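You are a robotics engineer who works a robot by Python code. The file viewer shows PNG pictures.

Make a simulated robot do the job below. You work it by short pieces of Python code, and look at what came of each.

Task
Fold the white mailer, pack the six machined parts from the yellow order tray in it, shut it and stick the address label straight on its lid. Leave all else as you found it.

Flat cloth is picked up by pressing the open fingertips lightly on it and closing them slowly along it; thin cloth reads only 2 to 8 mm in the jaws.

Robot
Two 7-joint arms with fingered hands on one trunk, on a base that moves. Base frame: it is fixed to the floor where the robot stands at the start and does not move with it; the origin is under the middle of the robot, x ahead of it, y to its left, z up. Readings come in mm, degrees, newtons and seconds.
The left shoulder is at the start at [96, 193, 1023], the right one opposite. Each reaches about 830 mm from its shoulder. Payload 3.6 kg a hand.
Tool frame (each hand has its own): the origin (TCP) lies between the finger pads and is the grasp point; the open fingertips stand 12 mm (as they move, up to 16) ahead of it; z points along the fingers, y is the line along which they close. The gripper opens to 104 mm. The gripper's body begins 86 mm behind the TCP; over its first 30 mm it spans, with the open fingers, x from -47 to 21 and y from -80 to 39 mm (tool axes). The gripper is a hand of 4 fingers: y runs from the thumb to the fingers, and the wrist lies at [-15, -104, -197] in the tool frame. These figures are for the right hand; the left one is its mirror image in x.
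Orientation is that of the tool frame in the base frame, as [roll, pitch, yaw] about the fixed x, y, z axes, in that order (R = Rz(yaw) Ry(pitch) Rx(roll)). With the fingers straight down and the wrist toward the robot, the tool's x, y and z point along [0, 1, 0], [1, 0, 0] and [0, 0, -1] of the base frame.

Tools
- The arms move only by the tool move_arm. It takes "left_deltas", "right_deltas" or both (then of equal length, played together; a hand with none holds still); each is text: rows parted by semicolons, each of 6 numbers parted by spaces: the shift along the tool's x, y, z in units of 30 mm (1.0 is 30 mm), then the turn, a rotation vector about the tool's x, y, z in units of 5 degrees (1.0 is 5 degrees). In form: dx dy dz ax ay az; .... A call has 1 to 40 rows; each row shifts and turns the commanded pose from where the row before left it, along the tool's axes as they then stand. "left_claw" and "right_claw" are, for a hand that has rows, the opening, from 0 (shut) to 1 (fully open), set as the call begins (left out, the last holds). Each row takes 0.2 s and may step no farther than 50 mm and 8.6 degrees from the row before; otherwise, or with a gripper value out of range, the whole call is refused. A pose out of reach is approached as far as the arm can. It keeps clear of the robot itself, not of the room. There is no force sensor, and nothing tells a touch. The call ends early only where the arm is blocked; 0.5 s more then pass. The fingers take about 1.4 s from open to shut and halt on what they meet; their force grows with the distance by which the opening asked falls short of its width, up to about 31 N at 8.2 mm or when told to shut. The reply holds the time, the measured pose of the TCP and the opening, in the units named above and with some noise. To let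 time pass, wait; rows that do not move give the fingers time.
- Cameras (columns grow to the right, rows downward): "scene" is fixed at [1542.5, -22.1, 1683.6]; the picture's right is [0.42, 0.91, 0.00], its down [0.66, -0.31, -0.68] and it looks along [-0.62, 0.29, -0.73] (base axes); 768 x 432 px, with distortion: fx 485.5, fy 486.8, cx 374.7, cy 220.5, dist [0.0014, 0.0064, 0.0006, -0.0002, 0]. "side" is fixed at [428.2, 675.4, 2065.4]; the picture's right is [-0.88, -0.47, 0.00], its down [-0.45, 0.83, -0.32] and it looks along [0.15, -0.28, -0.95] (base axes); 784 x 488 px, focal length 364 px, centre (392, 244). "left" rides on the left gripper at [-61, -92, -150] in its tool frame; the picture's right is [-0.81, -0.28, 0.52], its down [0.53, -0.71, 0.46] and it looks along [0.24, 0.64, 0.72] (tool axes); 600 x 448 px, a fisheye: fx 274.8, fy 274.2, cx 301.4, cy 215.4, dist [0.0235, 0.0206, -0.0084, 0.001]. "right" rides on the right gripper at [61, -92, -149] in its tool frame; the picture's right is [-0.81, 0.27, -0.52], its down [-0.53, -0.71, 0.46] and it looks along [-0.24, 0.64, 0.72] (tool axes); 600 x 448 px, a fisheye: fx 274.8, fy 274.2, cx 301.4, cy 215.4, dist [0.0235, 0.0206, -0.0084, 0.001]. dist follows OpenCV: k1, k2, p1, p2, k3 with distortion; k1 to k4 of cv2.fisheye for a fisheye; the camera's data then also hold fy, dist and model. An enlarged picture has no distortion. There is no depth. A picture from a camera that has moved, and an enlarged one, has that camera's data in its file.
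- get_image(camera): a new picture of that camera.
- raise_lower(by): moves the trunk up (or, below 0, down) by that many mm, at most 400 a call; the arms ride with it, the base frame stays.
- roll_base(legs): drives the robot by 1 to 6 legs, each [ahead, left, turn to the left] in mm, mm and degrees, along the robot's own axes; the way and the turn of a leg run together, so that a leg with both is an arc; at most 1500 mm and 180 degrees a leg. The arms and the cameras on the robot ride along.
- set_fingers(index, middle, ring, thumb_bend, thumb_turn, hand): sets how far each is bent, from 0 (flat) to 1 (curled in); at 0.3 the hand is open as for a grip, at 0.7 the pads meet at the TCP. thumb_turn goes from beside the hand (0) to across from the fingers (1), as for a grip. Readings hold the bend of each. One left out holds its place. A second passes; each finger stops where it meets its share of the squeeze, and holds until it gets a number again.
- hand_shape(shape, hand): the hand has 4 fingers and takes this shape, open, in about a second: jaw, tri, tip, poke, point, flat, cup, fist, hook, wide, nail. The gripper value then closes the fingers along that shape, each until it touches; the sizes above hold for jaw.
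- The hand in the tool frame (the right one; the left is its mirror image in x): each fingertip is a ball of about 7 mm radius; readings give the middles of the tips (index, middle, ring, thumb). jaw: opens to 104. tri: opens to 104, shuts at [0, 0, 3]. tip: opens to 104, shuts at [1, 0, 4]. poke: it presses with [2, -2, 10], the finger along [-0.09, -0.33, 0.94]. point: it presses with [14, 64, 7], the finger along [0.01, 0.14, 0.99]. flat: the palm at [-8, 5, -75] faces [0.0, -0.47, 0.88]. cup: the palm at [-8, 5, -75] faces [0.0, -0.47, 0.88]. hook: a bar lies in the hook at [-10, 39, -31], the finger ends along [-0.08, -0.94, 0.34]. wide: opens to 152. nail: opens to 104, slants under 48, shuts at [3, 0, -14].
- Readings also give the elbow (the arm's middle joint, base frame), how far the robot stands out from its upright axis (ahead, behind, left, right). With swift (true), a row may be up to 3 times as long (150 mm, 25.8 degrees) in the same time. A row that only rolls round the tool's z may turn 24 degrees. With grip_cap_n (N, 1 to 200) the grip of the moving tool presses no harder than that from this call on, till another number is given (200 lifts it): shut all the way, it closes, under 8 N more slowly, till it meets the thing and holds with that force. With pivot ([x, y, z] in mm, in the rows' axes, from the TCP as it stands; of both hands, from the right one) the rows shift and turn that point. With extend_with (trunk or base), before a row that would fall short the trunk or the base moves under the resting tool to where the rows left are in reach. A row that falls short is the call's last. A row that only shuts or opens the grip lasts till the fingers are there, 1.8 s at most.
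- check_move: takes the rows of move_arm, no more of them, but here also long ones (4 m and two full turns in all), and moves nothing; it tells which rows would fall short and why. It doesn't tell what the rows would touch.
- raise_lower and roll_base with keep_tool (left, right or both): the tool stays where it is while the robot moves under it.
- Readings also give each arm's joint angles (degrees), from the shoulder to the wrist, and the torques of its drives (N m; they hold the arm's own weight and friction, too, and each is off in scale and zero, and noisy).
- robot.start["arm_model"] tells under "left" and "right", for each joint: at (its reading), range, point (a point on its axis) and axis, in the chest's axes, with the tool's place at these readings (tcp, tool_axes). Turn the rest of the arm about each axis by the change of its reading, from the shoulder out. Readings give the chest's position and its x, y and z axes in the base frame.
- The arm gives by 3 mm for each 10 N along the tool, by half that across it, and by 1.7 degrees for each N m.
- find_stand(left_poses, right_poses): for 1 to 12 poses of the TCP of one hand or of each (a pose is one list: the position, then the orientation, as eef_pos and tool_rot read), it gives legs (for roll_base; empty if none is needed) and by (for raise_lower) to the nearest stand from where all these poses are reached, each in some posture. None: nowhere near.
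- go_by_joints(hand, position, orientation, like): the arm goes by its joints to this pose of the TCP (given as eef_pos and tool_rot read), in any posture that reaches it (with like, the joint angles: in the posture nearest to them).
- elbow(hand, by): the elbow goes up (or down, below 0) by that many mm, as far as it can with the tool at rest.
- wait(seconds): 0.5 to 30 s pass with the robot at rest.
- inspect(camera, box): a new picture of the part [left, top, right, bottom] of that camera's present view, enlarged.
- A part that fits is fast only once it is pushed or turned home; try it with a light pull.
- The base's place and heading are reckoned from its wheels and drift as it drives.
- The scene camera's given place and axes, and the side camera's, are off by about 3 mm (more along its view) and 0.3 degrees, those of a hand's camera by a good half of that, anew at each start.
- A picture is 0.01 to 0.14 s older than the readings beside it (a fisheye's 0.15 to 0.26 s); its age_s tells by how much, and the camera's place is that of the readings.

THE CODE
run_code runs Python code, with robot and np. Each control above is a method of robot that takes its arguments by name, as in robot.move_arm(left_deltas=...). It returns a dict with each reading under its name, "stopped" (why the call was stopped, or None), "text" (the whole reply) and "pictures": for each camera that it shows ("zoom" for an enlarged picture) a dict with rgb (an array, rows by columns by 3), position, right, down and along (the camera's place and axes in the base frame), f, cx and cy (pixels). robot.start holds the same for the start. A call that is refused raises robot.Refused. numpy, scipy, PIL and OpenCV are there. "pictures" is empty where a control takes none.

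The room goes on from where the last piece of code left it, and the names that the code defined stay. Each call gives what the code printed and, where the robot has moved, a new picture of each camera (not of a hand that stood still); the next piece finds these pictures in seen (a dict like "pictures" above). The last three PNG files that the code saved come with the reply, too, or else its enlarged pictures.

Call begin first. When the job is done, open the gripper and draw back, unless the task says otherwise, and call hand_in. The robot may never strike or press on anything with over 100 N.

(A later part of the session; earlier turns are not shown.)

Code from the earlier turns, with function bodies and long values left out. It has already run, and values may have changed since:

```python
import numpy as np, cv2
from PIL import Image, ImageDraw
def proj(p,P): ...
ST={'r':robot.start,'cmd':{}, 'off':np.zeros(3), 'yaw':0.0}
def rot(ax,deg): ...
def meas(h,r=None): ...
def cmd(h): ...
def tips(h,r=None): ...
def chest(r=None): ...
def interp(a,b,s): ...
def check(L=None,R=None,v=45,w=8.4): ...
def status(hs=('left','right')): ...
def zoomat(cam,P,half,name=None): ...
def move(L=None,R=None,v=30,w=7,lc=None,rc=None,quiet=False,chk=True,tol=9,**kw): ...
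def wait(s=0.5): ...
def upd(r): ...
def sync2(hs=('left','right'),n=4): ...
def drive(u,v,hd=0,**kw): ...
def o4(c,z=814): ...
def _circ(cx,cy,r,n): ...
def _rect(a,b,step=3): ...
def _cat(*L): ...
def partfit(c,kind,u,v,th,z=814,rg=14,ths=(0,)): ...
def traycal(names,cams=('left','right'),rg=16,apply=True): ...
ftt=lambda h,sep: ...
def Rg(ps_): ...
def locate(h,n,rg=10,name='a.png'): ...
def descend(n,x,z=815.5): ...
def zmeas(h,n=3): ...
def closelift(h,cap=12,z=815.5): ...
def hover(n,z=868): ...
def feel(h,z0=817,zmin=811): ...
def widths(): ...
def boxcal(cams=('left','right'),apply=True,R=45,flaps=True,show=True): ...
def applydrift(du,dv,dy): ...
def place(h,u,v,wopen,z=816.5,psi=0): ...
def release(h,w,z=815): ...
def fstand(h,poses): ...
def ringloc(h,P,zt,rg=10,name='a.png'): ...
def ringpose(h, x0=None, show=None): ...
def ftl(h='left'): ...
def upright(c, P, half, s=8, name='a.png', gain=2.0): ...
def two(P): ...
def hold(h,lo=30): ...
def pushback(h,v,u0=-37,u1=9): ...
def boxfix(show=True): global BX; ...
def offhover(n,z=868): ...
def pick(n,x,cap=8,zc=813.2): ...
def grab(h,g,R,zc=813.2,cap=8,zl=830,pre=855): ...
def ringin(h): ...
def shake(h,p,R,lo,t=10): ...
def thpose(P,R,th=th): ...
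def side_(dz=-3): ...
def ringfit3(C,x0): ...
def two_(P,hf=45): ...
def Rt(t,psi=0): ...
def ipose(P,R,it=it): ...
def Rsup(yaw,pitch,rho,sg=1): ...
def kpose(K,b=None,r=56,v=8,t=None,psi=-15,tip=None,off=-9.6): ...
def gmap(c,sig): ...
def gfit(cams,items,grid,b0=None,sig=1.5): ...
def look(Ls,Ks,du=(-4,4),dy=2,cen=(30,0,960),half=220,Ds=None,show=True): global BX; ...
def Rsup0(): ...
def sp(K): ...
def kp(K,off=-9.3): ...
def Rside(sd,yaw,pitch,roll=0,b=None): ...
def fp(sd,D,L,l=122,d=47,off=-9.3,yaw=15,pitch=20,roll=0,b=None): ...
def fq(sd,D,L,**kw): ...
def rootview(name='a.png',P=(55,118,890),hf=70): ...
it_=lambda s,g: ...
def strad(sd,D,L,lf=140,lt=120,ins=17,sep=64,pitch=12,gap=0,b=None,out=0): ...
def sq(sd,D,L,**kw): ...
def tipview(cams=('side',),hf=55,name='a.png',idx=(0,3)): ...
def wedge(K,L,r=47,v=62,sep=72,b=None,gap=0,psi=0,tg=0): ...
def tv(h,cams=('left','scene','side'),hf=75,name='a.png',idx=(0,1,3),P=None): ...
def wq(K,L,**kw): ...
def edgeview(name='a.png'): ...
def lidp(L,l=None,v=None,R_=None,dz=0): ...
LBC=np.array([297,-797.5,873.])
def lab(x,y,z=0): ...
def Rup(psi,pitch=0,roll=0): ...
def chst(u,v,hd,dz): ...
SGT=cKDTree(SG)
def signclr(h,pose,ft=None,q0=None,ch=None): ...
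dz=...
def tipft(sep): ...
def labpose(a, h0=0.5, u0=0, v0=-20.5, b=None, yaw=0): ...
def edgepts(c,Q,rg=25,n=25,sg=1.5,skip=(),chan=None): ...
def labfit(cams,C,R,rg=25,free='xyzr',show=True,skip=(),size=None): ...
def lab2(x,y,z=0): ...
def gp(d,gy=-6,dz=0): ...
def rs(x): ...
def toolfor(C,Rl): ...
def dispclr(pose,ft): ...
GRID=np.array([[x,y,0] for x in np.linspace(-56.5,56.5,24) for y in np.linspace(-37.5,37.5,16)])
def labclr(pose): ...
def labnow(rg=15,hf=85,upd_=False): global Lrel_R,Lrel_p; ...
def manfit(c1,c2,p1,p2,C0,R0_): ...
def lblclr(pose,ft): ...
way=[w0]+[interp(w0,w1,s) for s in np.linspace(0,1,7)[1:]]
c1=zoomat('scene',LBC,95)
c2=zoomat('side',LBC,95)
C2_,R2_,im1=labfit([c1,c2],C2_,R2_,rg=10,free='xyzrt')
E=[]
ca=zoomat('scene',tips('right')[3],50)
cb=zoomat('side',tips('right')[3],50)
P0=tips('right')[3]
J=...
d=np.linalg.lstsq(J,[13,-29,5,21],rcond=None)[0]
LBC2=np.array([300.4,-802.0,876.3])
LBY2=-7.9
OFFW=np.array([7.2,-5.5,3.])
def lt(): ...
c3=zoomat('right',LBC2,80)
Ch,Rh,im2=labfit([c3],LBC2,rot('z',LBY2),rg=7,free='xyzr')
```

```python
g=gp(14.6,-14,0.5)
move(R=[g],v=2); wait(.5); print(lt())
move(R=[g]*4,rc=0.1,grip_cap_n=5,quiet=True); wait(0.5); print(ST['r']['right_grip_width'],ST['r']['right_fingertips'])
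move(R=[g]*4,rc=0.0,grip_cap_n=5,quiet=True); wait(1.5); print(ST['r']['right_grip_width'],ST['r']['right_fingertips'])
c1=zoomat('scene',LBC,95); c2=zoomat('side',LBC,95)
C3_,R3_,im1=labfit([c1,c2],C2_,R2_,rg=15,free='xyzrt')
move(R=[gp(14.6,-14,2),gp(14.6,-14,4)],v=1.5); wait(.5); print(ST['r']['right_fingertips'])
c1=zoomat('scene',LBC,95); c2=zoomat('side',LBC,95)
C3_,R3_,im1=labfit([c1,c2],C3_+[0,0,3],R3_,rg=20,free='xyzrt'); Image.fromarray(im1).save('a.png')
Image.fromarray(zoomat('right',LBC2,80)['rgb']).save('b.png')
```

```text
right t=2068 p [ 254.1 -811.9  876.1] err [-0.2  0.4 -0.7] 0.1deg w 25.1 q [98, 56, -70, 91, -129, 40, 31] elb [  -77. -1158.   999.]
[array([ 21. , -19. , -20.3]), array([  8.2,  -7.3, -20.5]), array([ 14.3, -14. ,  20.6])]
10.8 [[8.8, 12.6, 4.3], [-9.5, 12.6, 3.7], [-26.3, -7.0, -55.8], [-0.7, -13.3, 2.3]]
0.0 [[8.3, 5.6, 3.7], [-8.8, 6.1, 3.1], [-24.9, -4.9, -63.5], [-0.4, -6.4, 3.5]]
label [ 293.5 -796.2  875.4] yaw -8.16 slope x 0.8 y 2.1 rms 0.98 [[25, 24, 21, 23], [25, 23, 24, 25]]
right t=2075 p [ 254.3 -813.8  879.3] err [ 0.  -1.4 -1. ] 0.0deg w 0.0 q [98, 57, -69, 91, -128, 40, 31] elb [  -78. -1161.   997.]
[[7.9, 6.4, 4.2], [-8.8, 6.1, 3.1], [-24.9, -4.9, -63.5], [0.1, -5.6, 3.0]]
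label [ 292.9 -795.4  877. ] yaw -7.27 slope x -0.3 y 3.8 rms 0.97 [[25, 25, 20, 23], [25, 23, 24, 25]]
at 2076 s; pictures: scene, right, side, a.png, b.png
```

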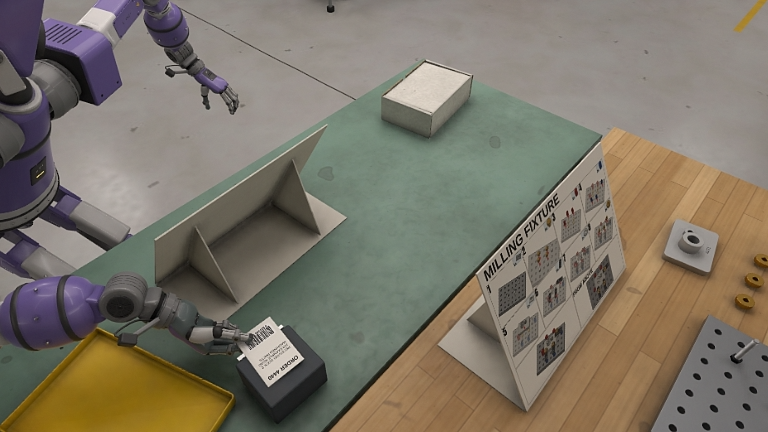

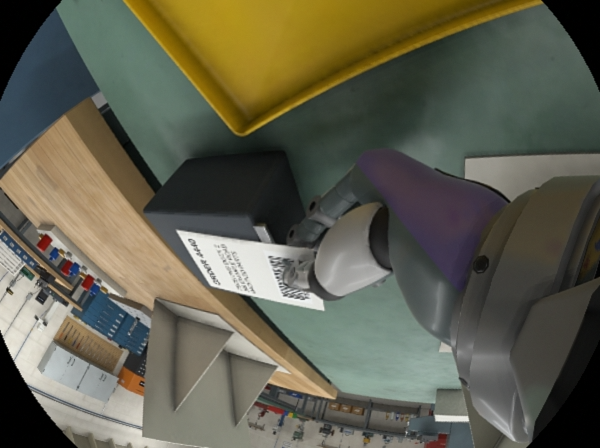

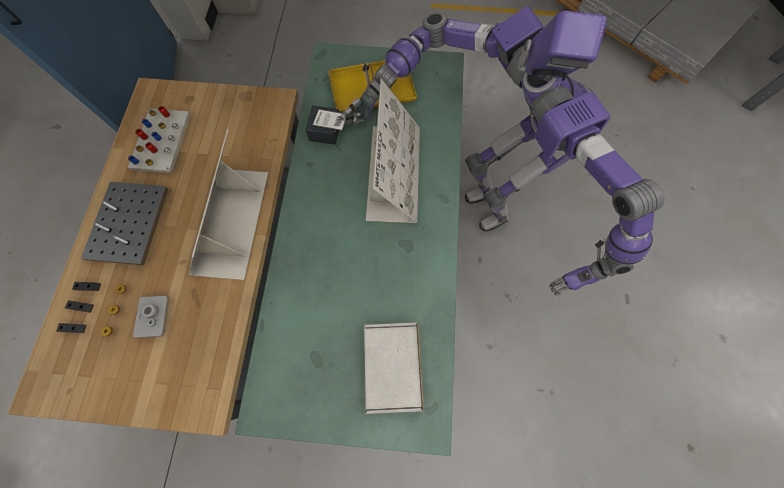

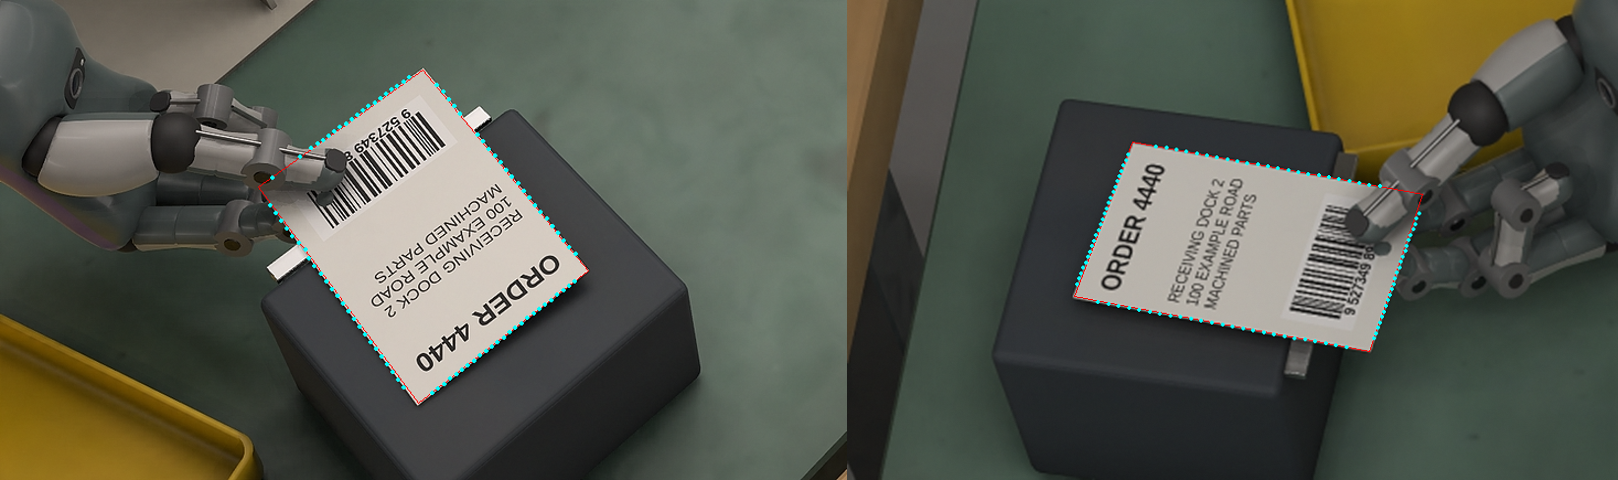

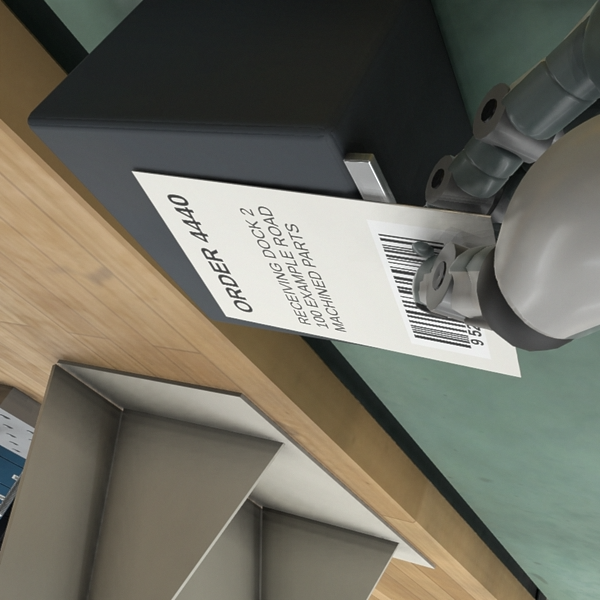

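```python
move(R=[gp(14.6,-14,9),gp(14.6,-14,15)],v=3); wait(.5)
pm,Rm=meas('right'); Lrel_p=(LBC2+[0,0,14]-pm)@Rm; Lrel_R=Rm.T@rot('z',-7)@rot('x',4)
for k in range(4):
    C4,R4,im=labnow(rg=25 if k==0 else 8,upd_=True); print('   ',Lrel_p.round(1),ST['r']['right_fingertips'])
    if k<3: wait(5)
Image.fromarray(im).save('b.png')
c1=zoomat('scene',LBC,95); c2=zoomat('side',LBC,95)
C3_,R3_,im1=labfit([c1,c2],C4-OFFW,rot('z',-.7)@R4,rg=15,free='xyzrt'); Image.fromarray(im1).save('a.png')
```

```text
right t=2077 p [ 253.7 -814.9  887.5] err [-0.6 -2.6 -3.8] 0.7deg w 0.0 q [99, 57, -69, 91, -127, 42, 30] elb [  -76. -1162.   999.]
label [ 317.7 -775.1  880.5] yaw -12.69 slope x 1.4 y 16.5 rms 0.52 [[25, 15, 13, 24]]
tips in label frame [array([ 13.6, -52.1,  10.6]), array([ -2.3, -42.6,  15.2]), array([  5. , -45.4,  26.1])]
    [10.4  6.4 74.8] [[8.7, 12.8, 6.8], [-8.8, 6.1, 3.1], [-24.9, -4.9, -63.5], [0.3, -3.7, 2.7]]
label [ 316.6 -777.7  881. ] yaw -11.49 slope x 1.0 y 17.7 rms 0.78 [[25, 13, 12, 25]]
tips in label frame [array([ 13.1, -48.6,   9.6]), array([ -2.7, -38.7,  13.9]), array([  4.4, -41.4,  24.9])]
    [11.7  5.8 72.2] [[8.7, 12.8, 6.8], [-8.8, 6.1, 3.1], [-24.9, -4.9, -63.5], [0.3, -3.7, 2.7]]
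label [ 316.3 -778.1  881.1] yaw -11.68 slope x 1.1 y 17.9 rms 0.79 [[25, 10, 12, 24]]
tips in label frame [array([ 13.5, -48.3,   9.8]), array([ -2.3, -38.4,  14.1]), array([  4.8, -41.1,  25.1])]
    [11.8  5.8 71.7] [[8.7, 12.8, 6.8], [-8.8, 6.1, 3.1], [-24.9, -4.9, -63.5], [0.3, -3.7, 2.7]]
label [ 316.3 -778.2  881.3] yaw -11.78 slope x 1.0 y 17.8 rms 1.54 [[25, 12, 12, 24]]
tips in label frame [array([ 13.5, -48.3,   9.5]), array([ -2.3, -38.5,  13.8]), array([  4.8, -41.2,  24.8])]
    [12.   5.6 71.7] [[8.7, 12.8, 6.8], [-8.8, 6.1, 3.1], [-24.9, -4.9, -63.5], [0.3, -3.7, 2.7]]
label [ 305.5 -774.5  879.9] yaw -8.75 slope x -3.5 y 12.4 rms 2.15 [[4, 10, 17, 8], [17, 12, 10, 8]]
at 2092 s; pictures: scene, right, side, b.png, a.png
```

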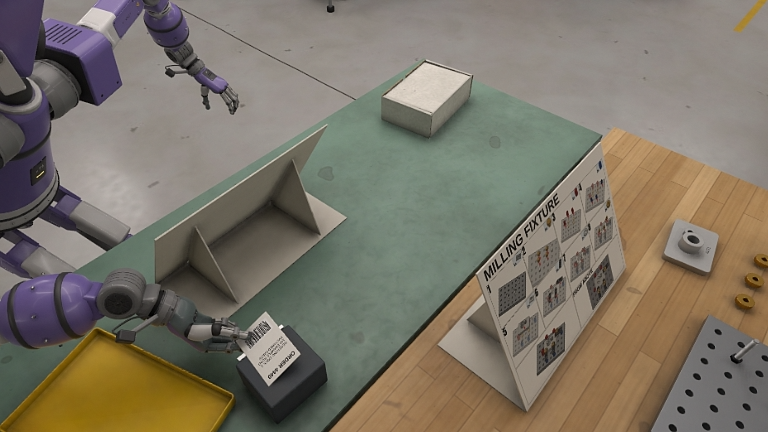

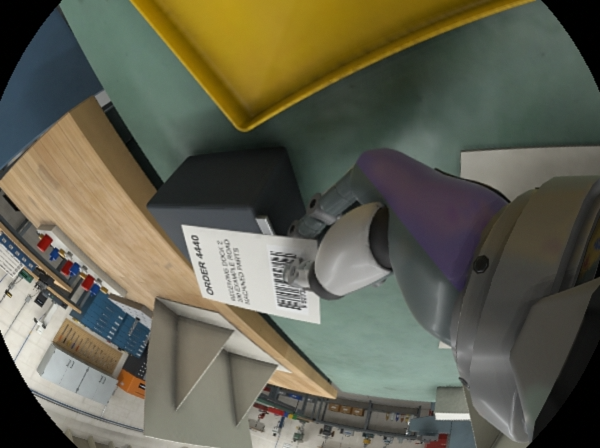

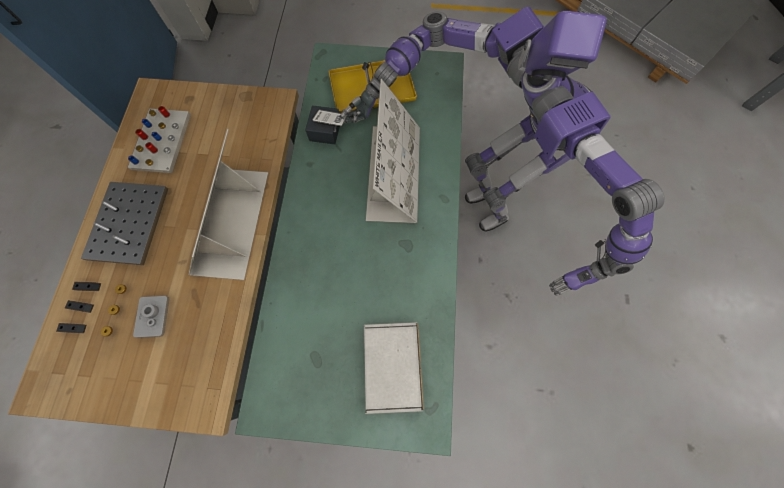

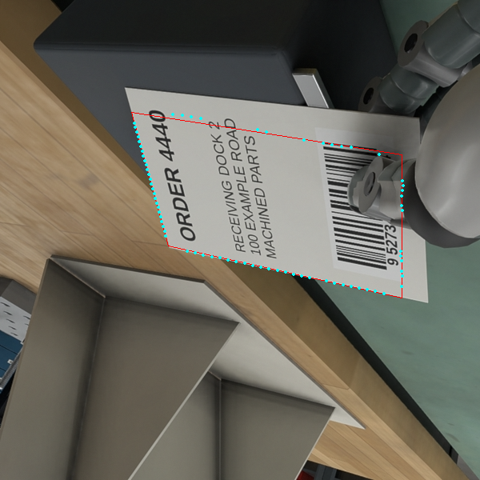

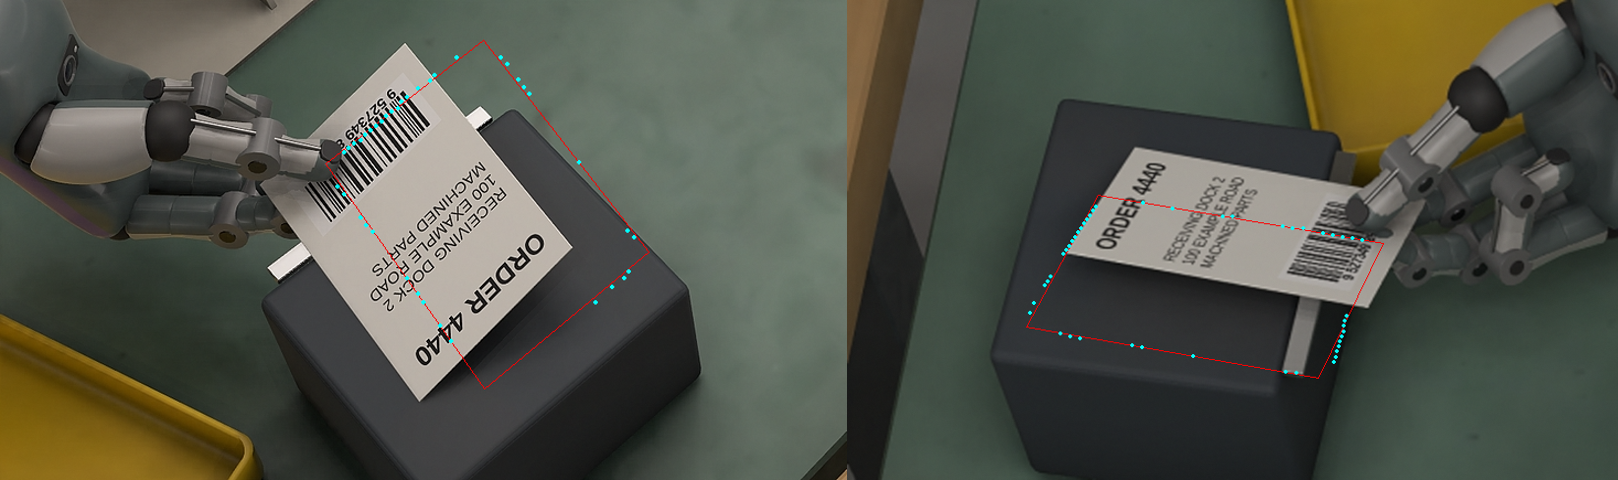

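```python
move(R=[gp(14.6,-14,9),gp(14.0,-14,4),gp(13.5,-14,2)],v=2); wait(1); print(ST['r']['right_fingertips'])
move(R=[gp(11,-14,2),gp(8,-14,2.5),gp(6,-14,3)],v=1.5); wait(.5); print(ST['r']['right_fingertips'])
c1=zoomat('scene',LBC,95); c2=zoomat('side',LBC,95)
C3_,R3_,im1=labfit([c1,c2],C2_+[-8,1,3],R2_,rg=30,free='xyzrt'); Image.fromarray(im1).save('a.png')
Image.fromarray(zoomat('right',LBC2,80)['rgb']).save('b.png')
print('tips in label frame (fixed cams)',[((t-C3_-OFFW)@R3_+[56.5,0,0]).round(1) for t in tips('right')[[0,1,3]]])
```

```text
right t=2094 p [ 253.7 -813.8  878.5] err [ 0.5 -1.6  0.2] 0.1deg w 0.0 q [98, 57, -69, 91, -129, 40, 31] elb [  -78. -1161.   993.]
[[9.3, 7.0, 4.1], [-9.7, 6.1, 3.9], [-25.3, -5.8, -62.3], [-0.5, -6.1, 2.5]]
right t=2097 p [ 249.3 -812.   878.5] err [ 3.5 -0.8 -0.8] 0.1deg w 0.0 q [98, 57, -69, 92, -130, 41, 32] elb [  -78. -1165.   995.]
[[8.6, 7.9, 5.0], [-9.7, 6.1, 3.9], [-25.3, -5.8, -62.3], [-0.5, -5.0, 3.1]]
label [ 286.9 -794.1  877.2] yaw -6.84 slope x 0.1 y 5.8 rms 0.96 [[25, 24, 20, 24], [25, 22, 24, 24]]
tips in label frame (fixed cams) [array([ 23.2, -20.7,  -7.5]), array([ 9.1, -8.8, -6.9]), array([ 15.3, -14.6,   4.9])]
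at 2097 s; pictures: scene, right, side, a.png, b.png
```

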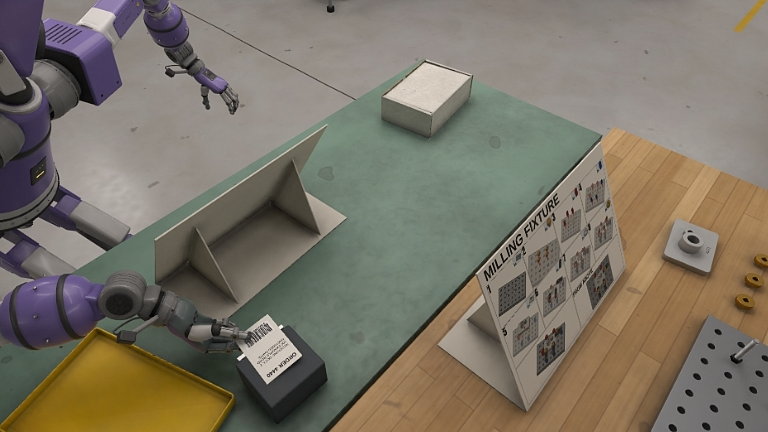

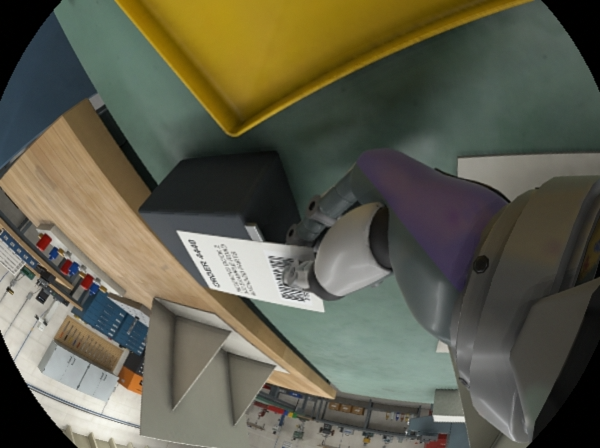

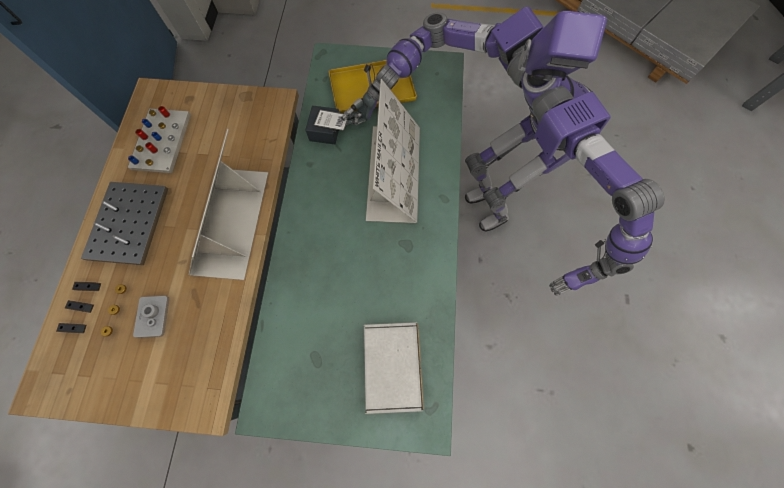

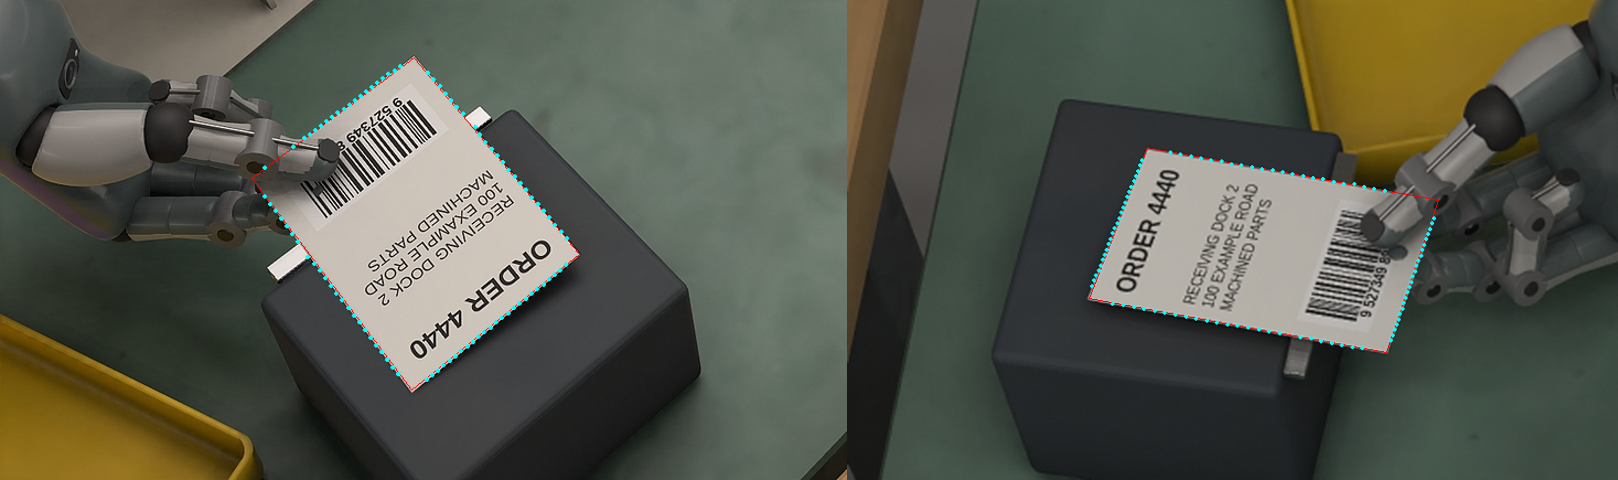

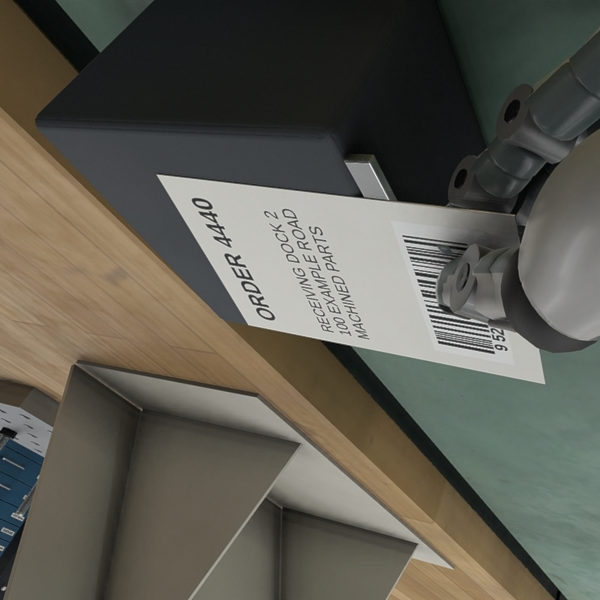

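```python
move(R=[gp(3,-14,3),gp(-1,-15,3)],v=1.5); wait(.5); print(ST['r']['right_fingertips'])
for dz in (6,10,16):
    move(R=[gp(-1,-15,dz)],v=2); wait(.3); f=ST['r']['right_fingertips']; print(dz,f)
    if f[0][1]>9.5: break
pm,Rm=meas('right')
c1=zoomat('scene',LBC,95); c2=zoomat('side',LBC,95)
C3_,R3_,im1=labfit([c1,c2],C3_+[-7,0,dz-3],R3_,rg=30,free='xyzrt'); Image.fromarray(im1).save('a.png')
Lrel_p=(C3_+OFFW-pm)@Rm; Lrel_R=Rm.T@rot('z',.7)@R3_
C4,R4,im=labnow(rg=12,upd_=True); Image.fromarray(im).save('b.png')
```

```text
right t=2099 p [ 242.5 -810.6  879. ] err [ 3.8  0.7 -0.3] 0.1deg w 0.0 q [97, 58, -68, 94, -131, 42, 34] elb [  -78. -1167.   993.]
[[8.6, 7.9, 5.0], [-9.7, 6.1, 3.9], [-25.3, -5.8, -62.3], [-0.5, -5.0, 3.1]]
right t=2100 p [ 240.4 -811.7  882.1] err [ 1.7 -0.5 -0.2] 0.1deg w 0.0 q [97, 58, -68, 95, -131, 42, 34] elb [  -80. -1168.   997.]
Traceback (most recent call last):
  File "code335", line 3, in <module>
    move(R=[gp(-1,-15,dz)],v=2); wait(.3); f=ST['r']['right_fingertips']; print(dz,f)
                                 ~~~~^^^^
Refused: 0.3 is not a number from 0.5 to 30
at 2100 s; pictures: scene, right, side
```

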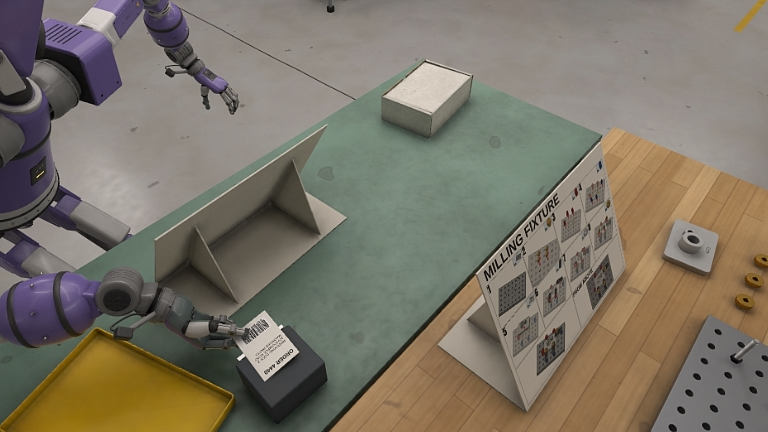

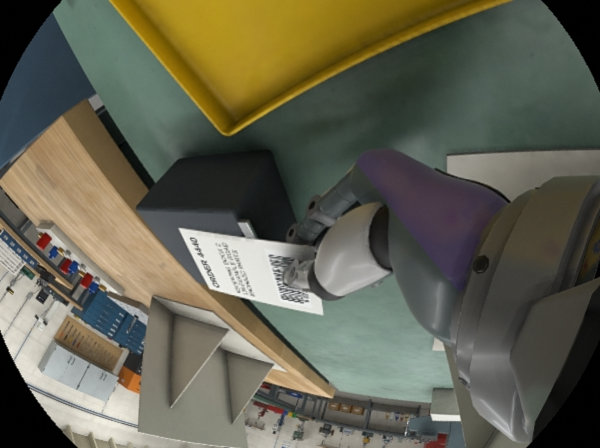

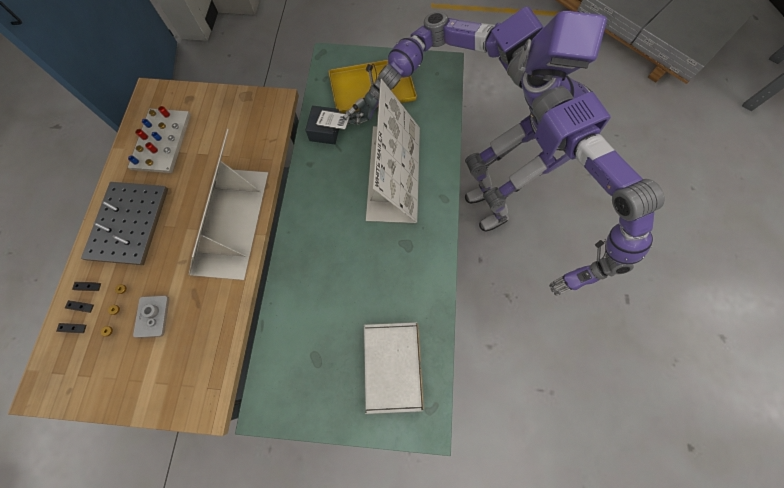

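```python
for dz in (10,16):
    move(R=[gp(-1,-15,dz)],v=2); f=ST['r']['right_fingertips']; print(dz,f)
    if f[0][1]>9.5: break
wait(.5)
pm,Rm=meas('right')
c1=zoomat('scene',LBC,95); c2=zoomat('side',LBC,95)
C3_,R3_,im1=labfit([c1,c2],C3_+[-9,0,dz-3],R3_,rg=25,free='xyzrt'); Image.fromarray(im1).save('a.png')
Lrel_p=(C3_+OFFW-pm)@Rm; Lrel_R=Rm.T@rot('z',.7)@R3_
C4,R4,im=labnow(rg=12,upd_=True); Image.fromarray(im).save('b.png')
```

```text
right t=2101 p [ 241.7 -812.   886.6] err [ 3.  -0.8  0.3] 0.1deg w 0.0 q [100, 58, -70, 95, -130, 42, 35] elb [  -78. -1168.   998.]
10 [[8.6, 7.9, 5.0], [-9.3, 4.5, 2.6], [-25.3, -5.8, -62.3], [1.3, -5.1, 2.5]]
right t=2102 p [ 242.  -811.4  891.7] err [ 3.2 -0.2 -0.6] 0.1deg w 0.0 q [100, 58, -70, 95, -129, 43, 34] elb [  -77. -1171.  1001.]
16 [[8.6, 7.9, 5.0], [-9.3, 4.5, 2.6], [-25.3, -5.8, -62.3], [1.3, -5.1, 2.5]]
label [ 279.5 -793.6  889.6] yaw -6.57 slope x -2.1 y 8.9 rms 0.99 [[25, 25, 20, 24], [25, 23, 25, 25]]
label [ 288.5 -798.4  892.7] yaw -4.53 slope x -3.1 y 10.4 rms 1.05 [[25, 24, 11, 24]]
tips in label frame [array([ 21.4, -20.9,  -7.2]), array([ 6.9, -9.6, -6.6]), array([ 13.7, -15.3,   4.6])]
at 2102 s; pictures: scene, right, side, a.png, b.png
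```

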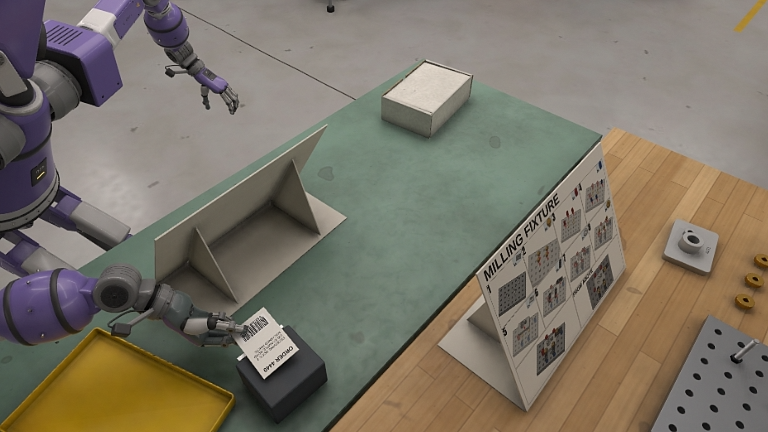

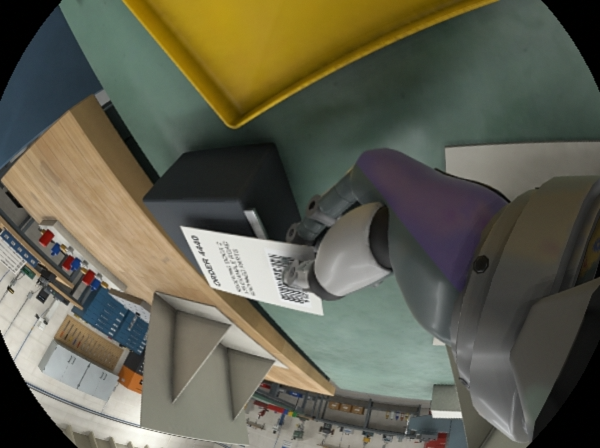

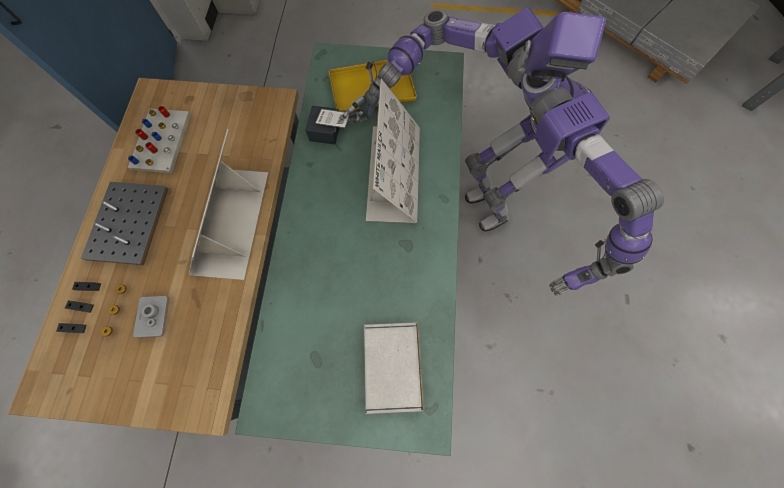

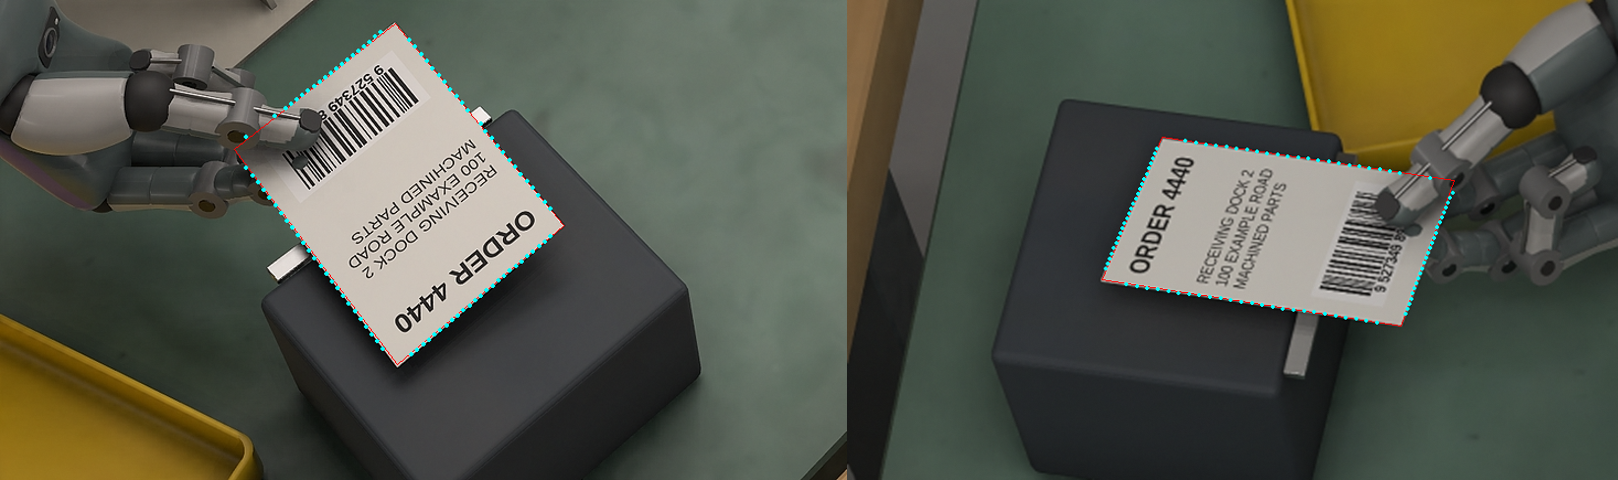

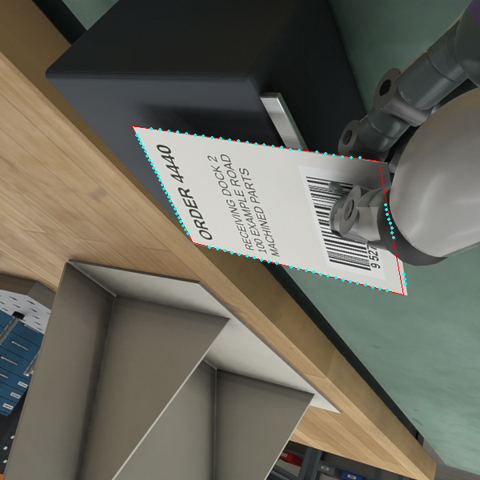

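```python
move(R=[gp(-1,-15,21),gp(5,-15,22)],v=3)
for k in range(5):
    wait(0.5 if k==0 else 5); pm,Rm=meas('right')
    c1=zoomat('scene',LBC+[0,0,15],95); c2=zoomat('side',LBC+[0,0,15],95)
    C3_,R3_,im1=labfit([c1,c2],pm+Rm@Lrel_p-OFFW if k==0 else C3_,R3_,rg=15,free='xyzrt')
    print('   ',ST['r']['right_fingertips'],ST['r']['right_bend'],[((t-C3_-OFFW)@R3_+[56.5,0,0]).round(1) for t in tips('right')[[0,1,3]]])
Image.fromarray(im1).save('a.png')
```

```text
right t=2104 p [ 247.  -812.2  898.3] err [ 2.3 -0.2 -0. ] 0.0deg w 0.0 q [101, 58, -70, 94, -128, 43, 33] elb [  -79. -1167.  1006.]
label [ 284.7 -794.1  895.7] yaw -6.58 slope x -2.1 y 8.9 rms 1.05 [[25, 25, 20, 23], [25, 24, 25, 25]]
    [[8.6, 7.9, 5.0], [-9.3, 4.5, 2.6], [-25.3, -5.8, -62.3], [1.3, -5.1, 2.5]] [0.68, 0.71, 0.99, 0.7, 1.0] [array([ 23.2, -21.1,  -6.4]), array([  8.5, -10.2,  -5.2]), array([ 15.7, -15.9,   5.7])]
label [ 284.6 -794.1  895.6] yaw -6.57 slope x -2.1 y 8.8 rms 1.07 [[25, 25, 19, 23], [25, 24, 25, 25]]
    [[8.6, 7.9, 5.0], [-9.3, 4.5, 2.6], [-25.3, -5.8, -62.3], [1.3, -5.1, 2.5]] [0.68, 0.71, 0.99, 0.7, 1.0] [array([ 23.2, -21. ,  -6.4]), array([  8.5, -10.1,  -5.2]), array([ 15.7, -15.9,   5.7])]
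label [ 284.6 -794.1  895.6] yaw -6.57 slope x -2.2 y 8.8 rms 1.06 [[25, 25, 20, 23], [25, 24, 25, 25]]
    [[8.6, 7.9, 5.0], [-9.3, 4.5, 2.6], [-25.3, -5.8, -62.3], [1.3, -5.1, 2.5]] [0.68, 0.71, 0.99, 0.7, 1.0] [array([ 23.3, -21. ,  -6.4]), array([  8.5, -10.1,  -5.3]), array([ 15.7, -15.9,   5.6])]
label [ 284.6 -794.1  895.6] yaw -6.58 slope x -2.2 y 8.8 rms 1.05 [[25, 25, 20, 23], [25, 24, 25, 25]]
    [[8.6, 7.9, 5.0], [-9.3, 4.5, 2.6], [-25.3, -5.8, -62.3], [1.3, -5.1, 2.5]] [0.68, 0.71, 0.99, 0.7, 1.0] [array([ 23.3, -21. ,  -6.4]), array([  8.5, -10.1,  -5.3]), array([ 15.7, -15.9,   5.6])]
label [ 284.6 -794.1  895.6] yaw -6.58 slope x -2.1 y 8.8 rms 1.06 [[25, 25, 20, 23], [25, 24, 25, 25]]
    [[8.6, 7.9, 5.0], [-9.3, 4.5, 2.6], [-25.3, -5.8, -62.3], [1.3, -5.1, 2.5]] [0.68, 0.71, 0.99, 0.7, 1.0] [array([ 23.2, -21. ,  -6.4]), array([  8.5, -10.1,  -5.3]), array([ 15.7, -15.9,   5.6])]
at 2124 s; pictures: scene, right, side, a.png
```

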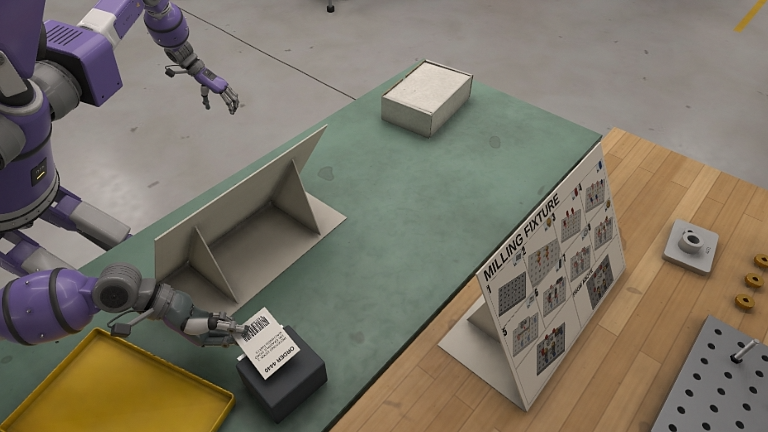

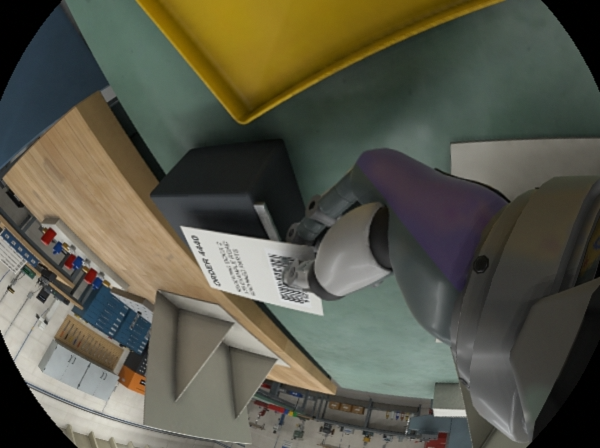

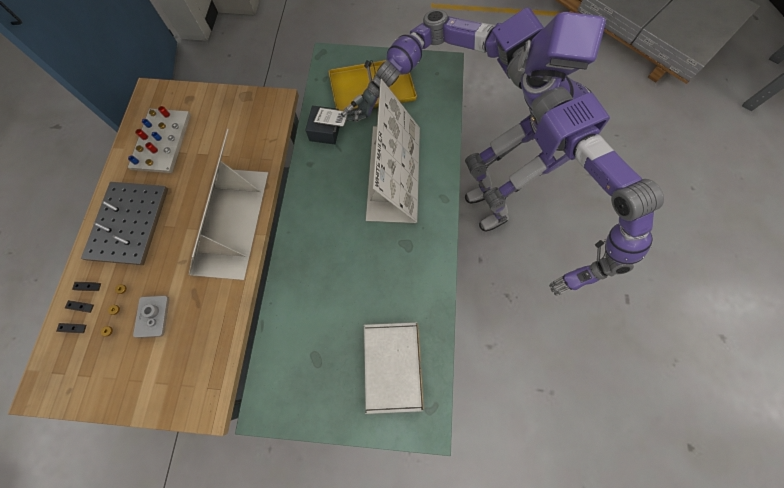

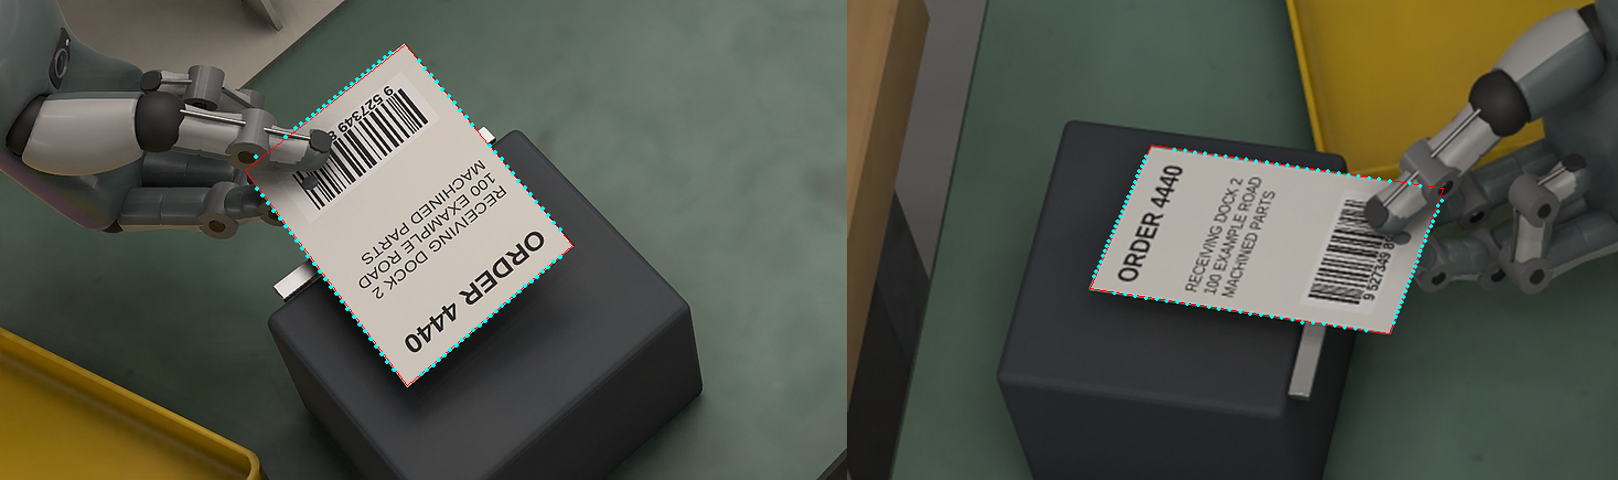

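```python
pm,Rm=meas('right'); Lrel_p=(C3_+OFFW-pm)@Rm; Lrel_R=Rm.T@rot('z',.7)@R3_
ftn=np.array(ST['r']['right_fingertips'])
def labsign(pose): 
    C=pose[0]+pose[1]@Lrel_p; R=pose[1]@Lrel_R; return round(SGT.query(C+GRID@R.T)[0].min())
pc,Rc=cmd('right')
RC=rot('z',-6)@Lrel_R.T   # hand attitude with the label level
way=[(pc+[0,-5,30],Rc),(np.array([215,-870,950.]),RC),(np.array([160,-960,960.]),RC),(np.array([110,-1030,965.]),RC)]
q=np.array(ST['r']['right_joint angles']); cur=(pc,Rc)
for w_ in way:
  for s_ in (.5,1):
    ps=interp(cur,w_,s_); s=signclr('right',ps,ftn,q0=q); q=s[4]; print(ps[0].round(0),s[:2],q.round(0),round(s[5],1),dispclr(ps,ftn),labsign(ps))
  cur=w_
print(check(R=way))
```

```text
[ 245. -815.  913.] (46, 'wrist') [ 103.   59.  -69.   96. -126.   45.   32.] 0.0 (np.float64(28.5), 'indextip') 155
[ 245. -817.  928.] (47, 'wrist') [ 104.   60.  -69.   96. -124.   46.   31.] 0.0 (np.float64(42.1), 'indextip') 161
[ 230. -844.  939.] (57, 'wrist') [ 106.   64.  -69.  102. -123.   51.   30.] 0.0 (np.float64(58.0), 'indextip') 154
[ 215. -870.  950.] (67, 'hbase') [ 107.   69.  -69.  107. -122.   56.   28.] 0.0 (np.float64(78.3), 'indextip') 150
[ 188. -915.  955.] (106, 'hbase') [ 106.   79.  -69.  115. -119.   53.   27.] 0.0 (np.float64(116.8), 'indextip') 139
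[ 160. -960.  960.] (140, 'ring') [ 105.   90.  -69.  121. -115.   49.   24.] 0.0 (np.float64(162.1), 'indextip') 129
[ 135. -995.  962.] (164, 'ring') [ 105.   99.  -70.  125. -110.   45.   21.] 0.0 (np.float64(201.6), 'indextip') 133
[  110. -1030.   965.] (189, 'middletip') [ 106.  108.  -72.  129. -104.   40.   15.] 0.0 (np.float64(242.3), 'indextip') 150
every row is in reach
right fingertips at the last pose, as now bent (base frame): [[973.0, -304.0, 957.0], [955.0, -298.0, 958.0], [912.0, -348.0, 972.0], [964.0, -301.0, 969.0]]
at 2124 s; pictures: scene, side
```

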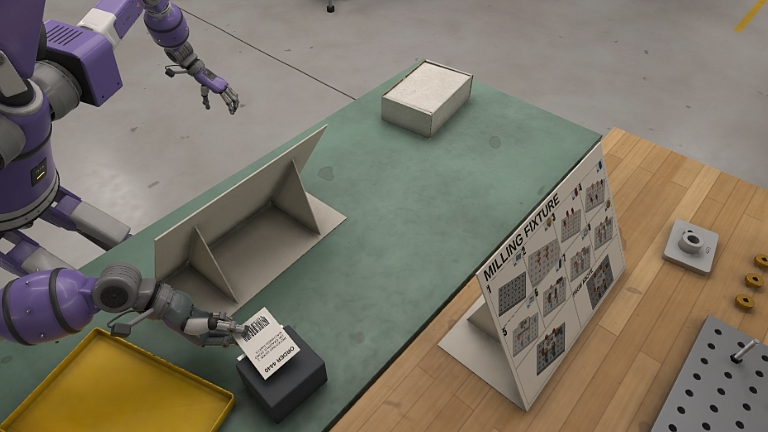

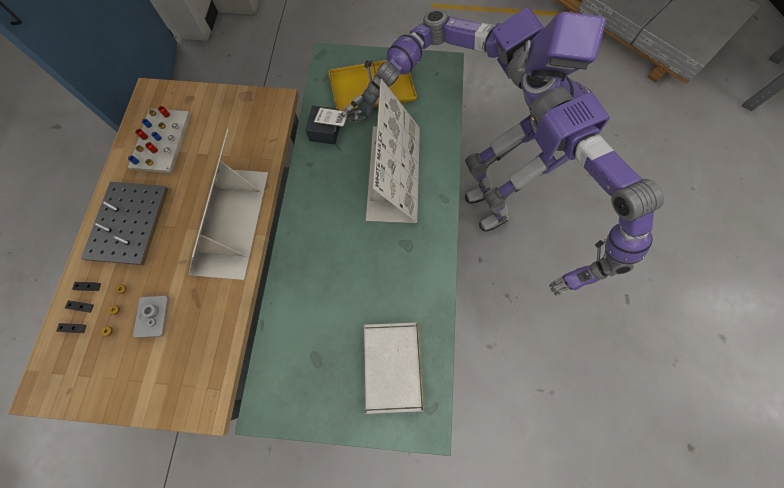

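```python
move(R=way[:3],v=12,w=4); print(ST['r']['right_fingertips'])
drive(-570,-915,0,keep_tool='right'); 
move(R=[(np.array([80,-1030,965.]),RC),(np.array([0,-1040,965.]),RC)],v=14)
r=upd(robot.raise_lower(by=60,keep_tool='right')); print(r['stopped']); sync2()
status(); print(chest()[0],ST['r']['right_fingertips'])
C4,R4,im=labnow(rg=10); Image.fromarray(im).save('b.png')
```

```text
right t=2128 p [ 162.7 -959.5  959.2] err [ 2.7  0.5 -0.8] 0.3deg w 0.0 q [102, 89, -66, 120, -114, 49, 24] elb [ -174. -1287.  1069.]
[[8.6, 7.9, 5.0], [-9.3, 4.5, 2.6], [-25.3, -5.8, -62.3], [1.3, -5.1, 2.5]]
base (array([-578.8, -906.8]), 0.6958291537731958)
right t=2137 p [   -0.2 -1040.6   965.5] err [-0.2 -0.6  0.5] 0.0deg w 0.0 q [106, 66, -66, 126, -115, 56, 20] elb [ -336. -1369.  1038.]
None
left t=2140 p [-417.8 -298.4  759.5] err [0.  0.  0.1] 0.0deg w 80.5 q [24, 112, -89, 92, 70, 47, 28] elb [-492. -412. 1216.]
right t=2140 p [   -0.2 -1041.2   965.4] err [0. 0. 0.] 0.2deg w 0.0 q [98, 65, -71, 123, -123, 49, 21] elb [ -340. -1364.  1072.]
[-514.8 -902.7 1136.9] [[10.5, 7.3, 5.1], [-9.3, 4.5, 2.6], [-25.3, -5.8, -62.3], [-0.2, -4.9, 2.9]]
label [   44.8 -1026.3   964.6] yaw -2.21 slope x 0.1 y 0.0 rms 0.34 [[25, 25, 11, 25]]
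tips in label frame [array([ 23.1, -21.9,  -5.3]), array([ 7.8, -8.8, -5. ]), array([ 13.9, -13.7,   5.5])]
at 2140 s; pictures: scene, right, left, side, b.png
```

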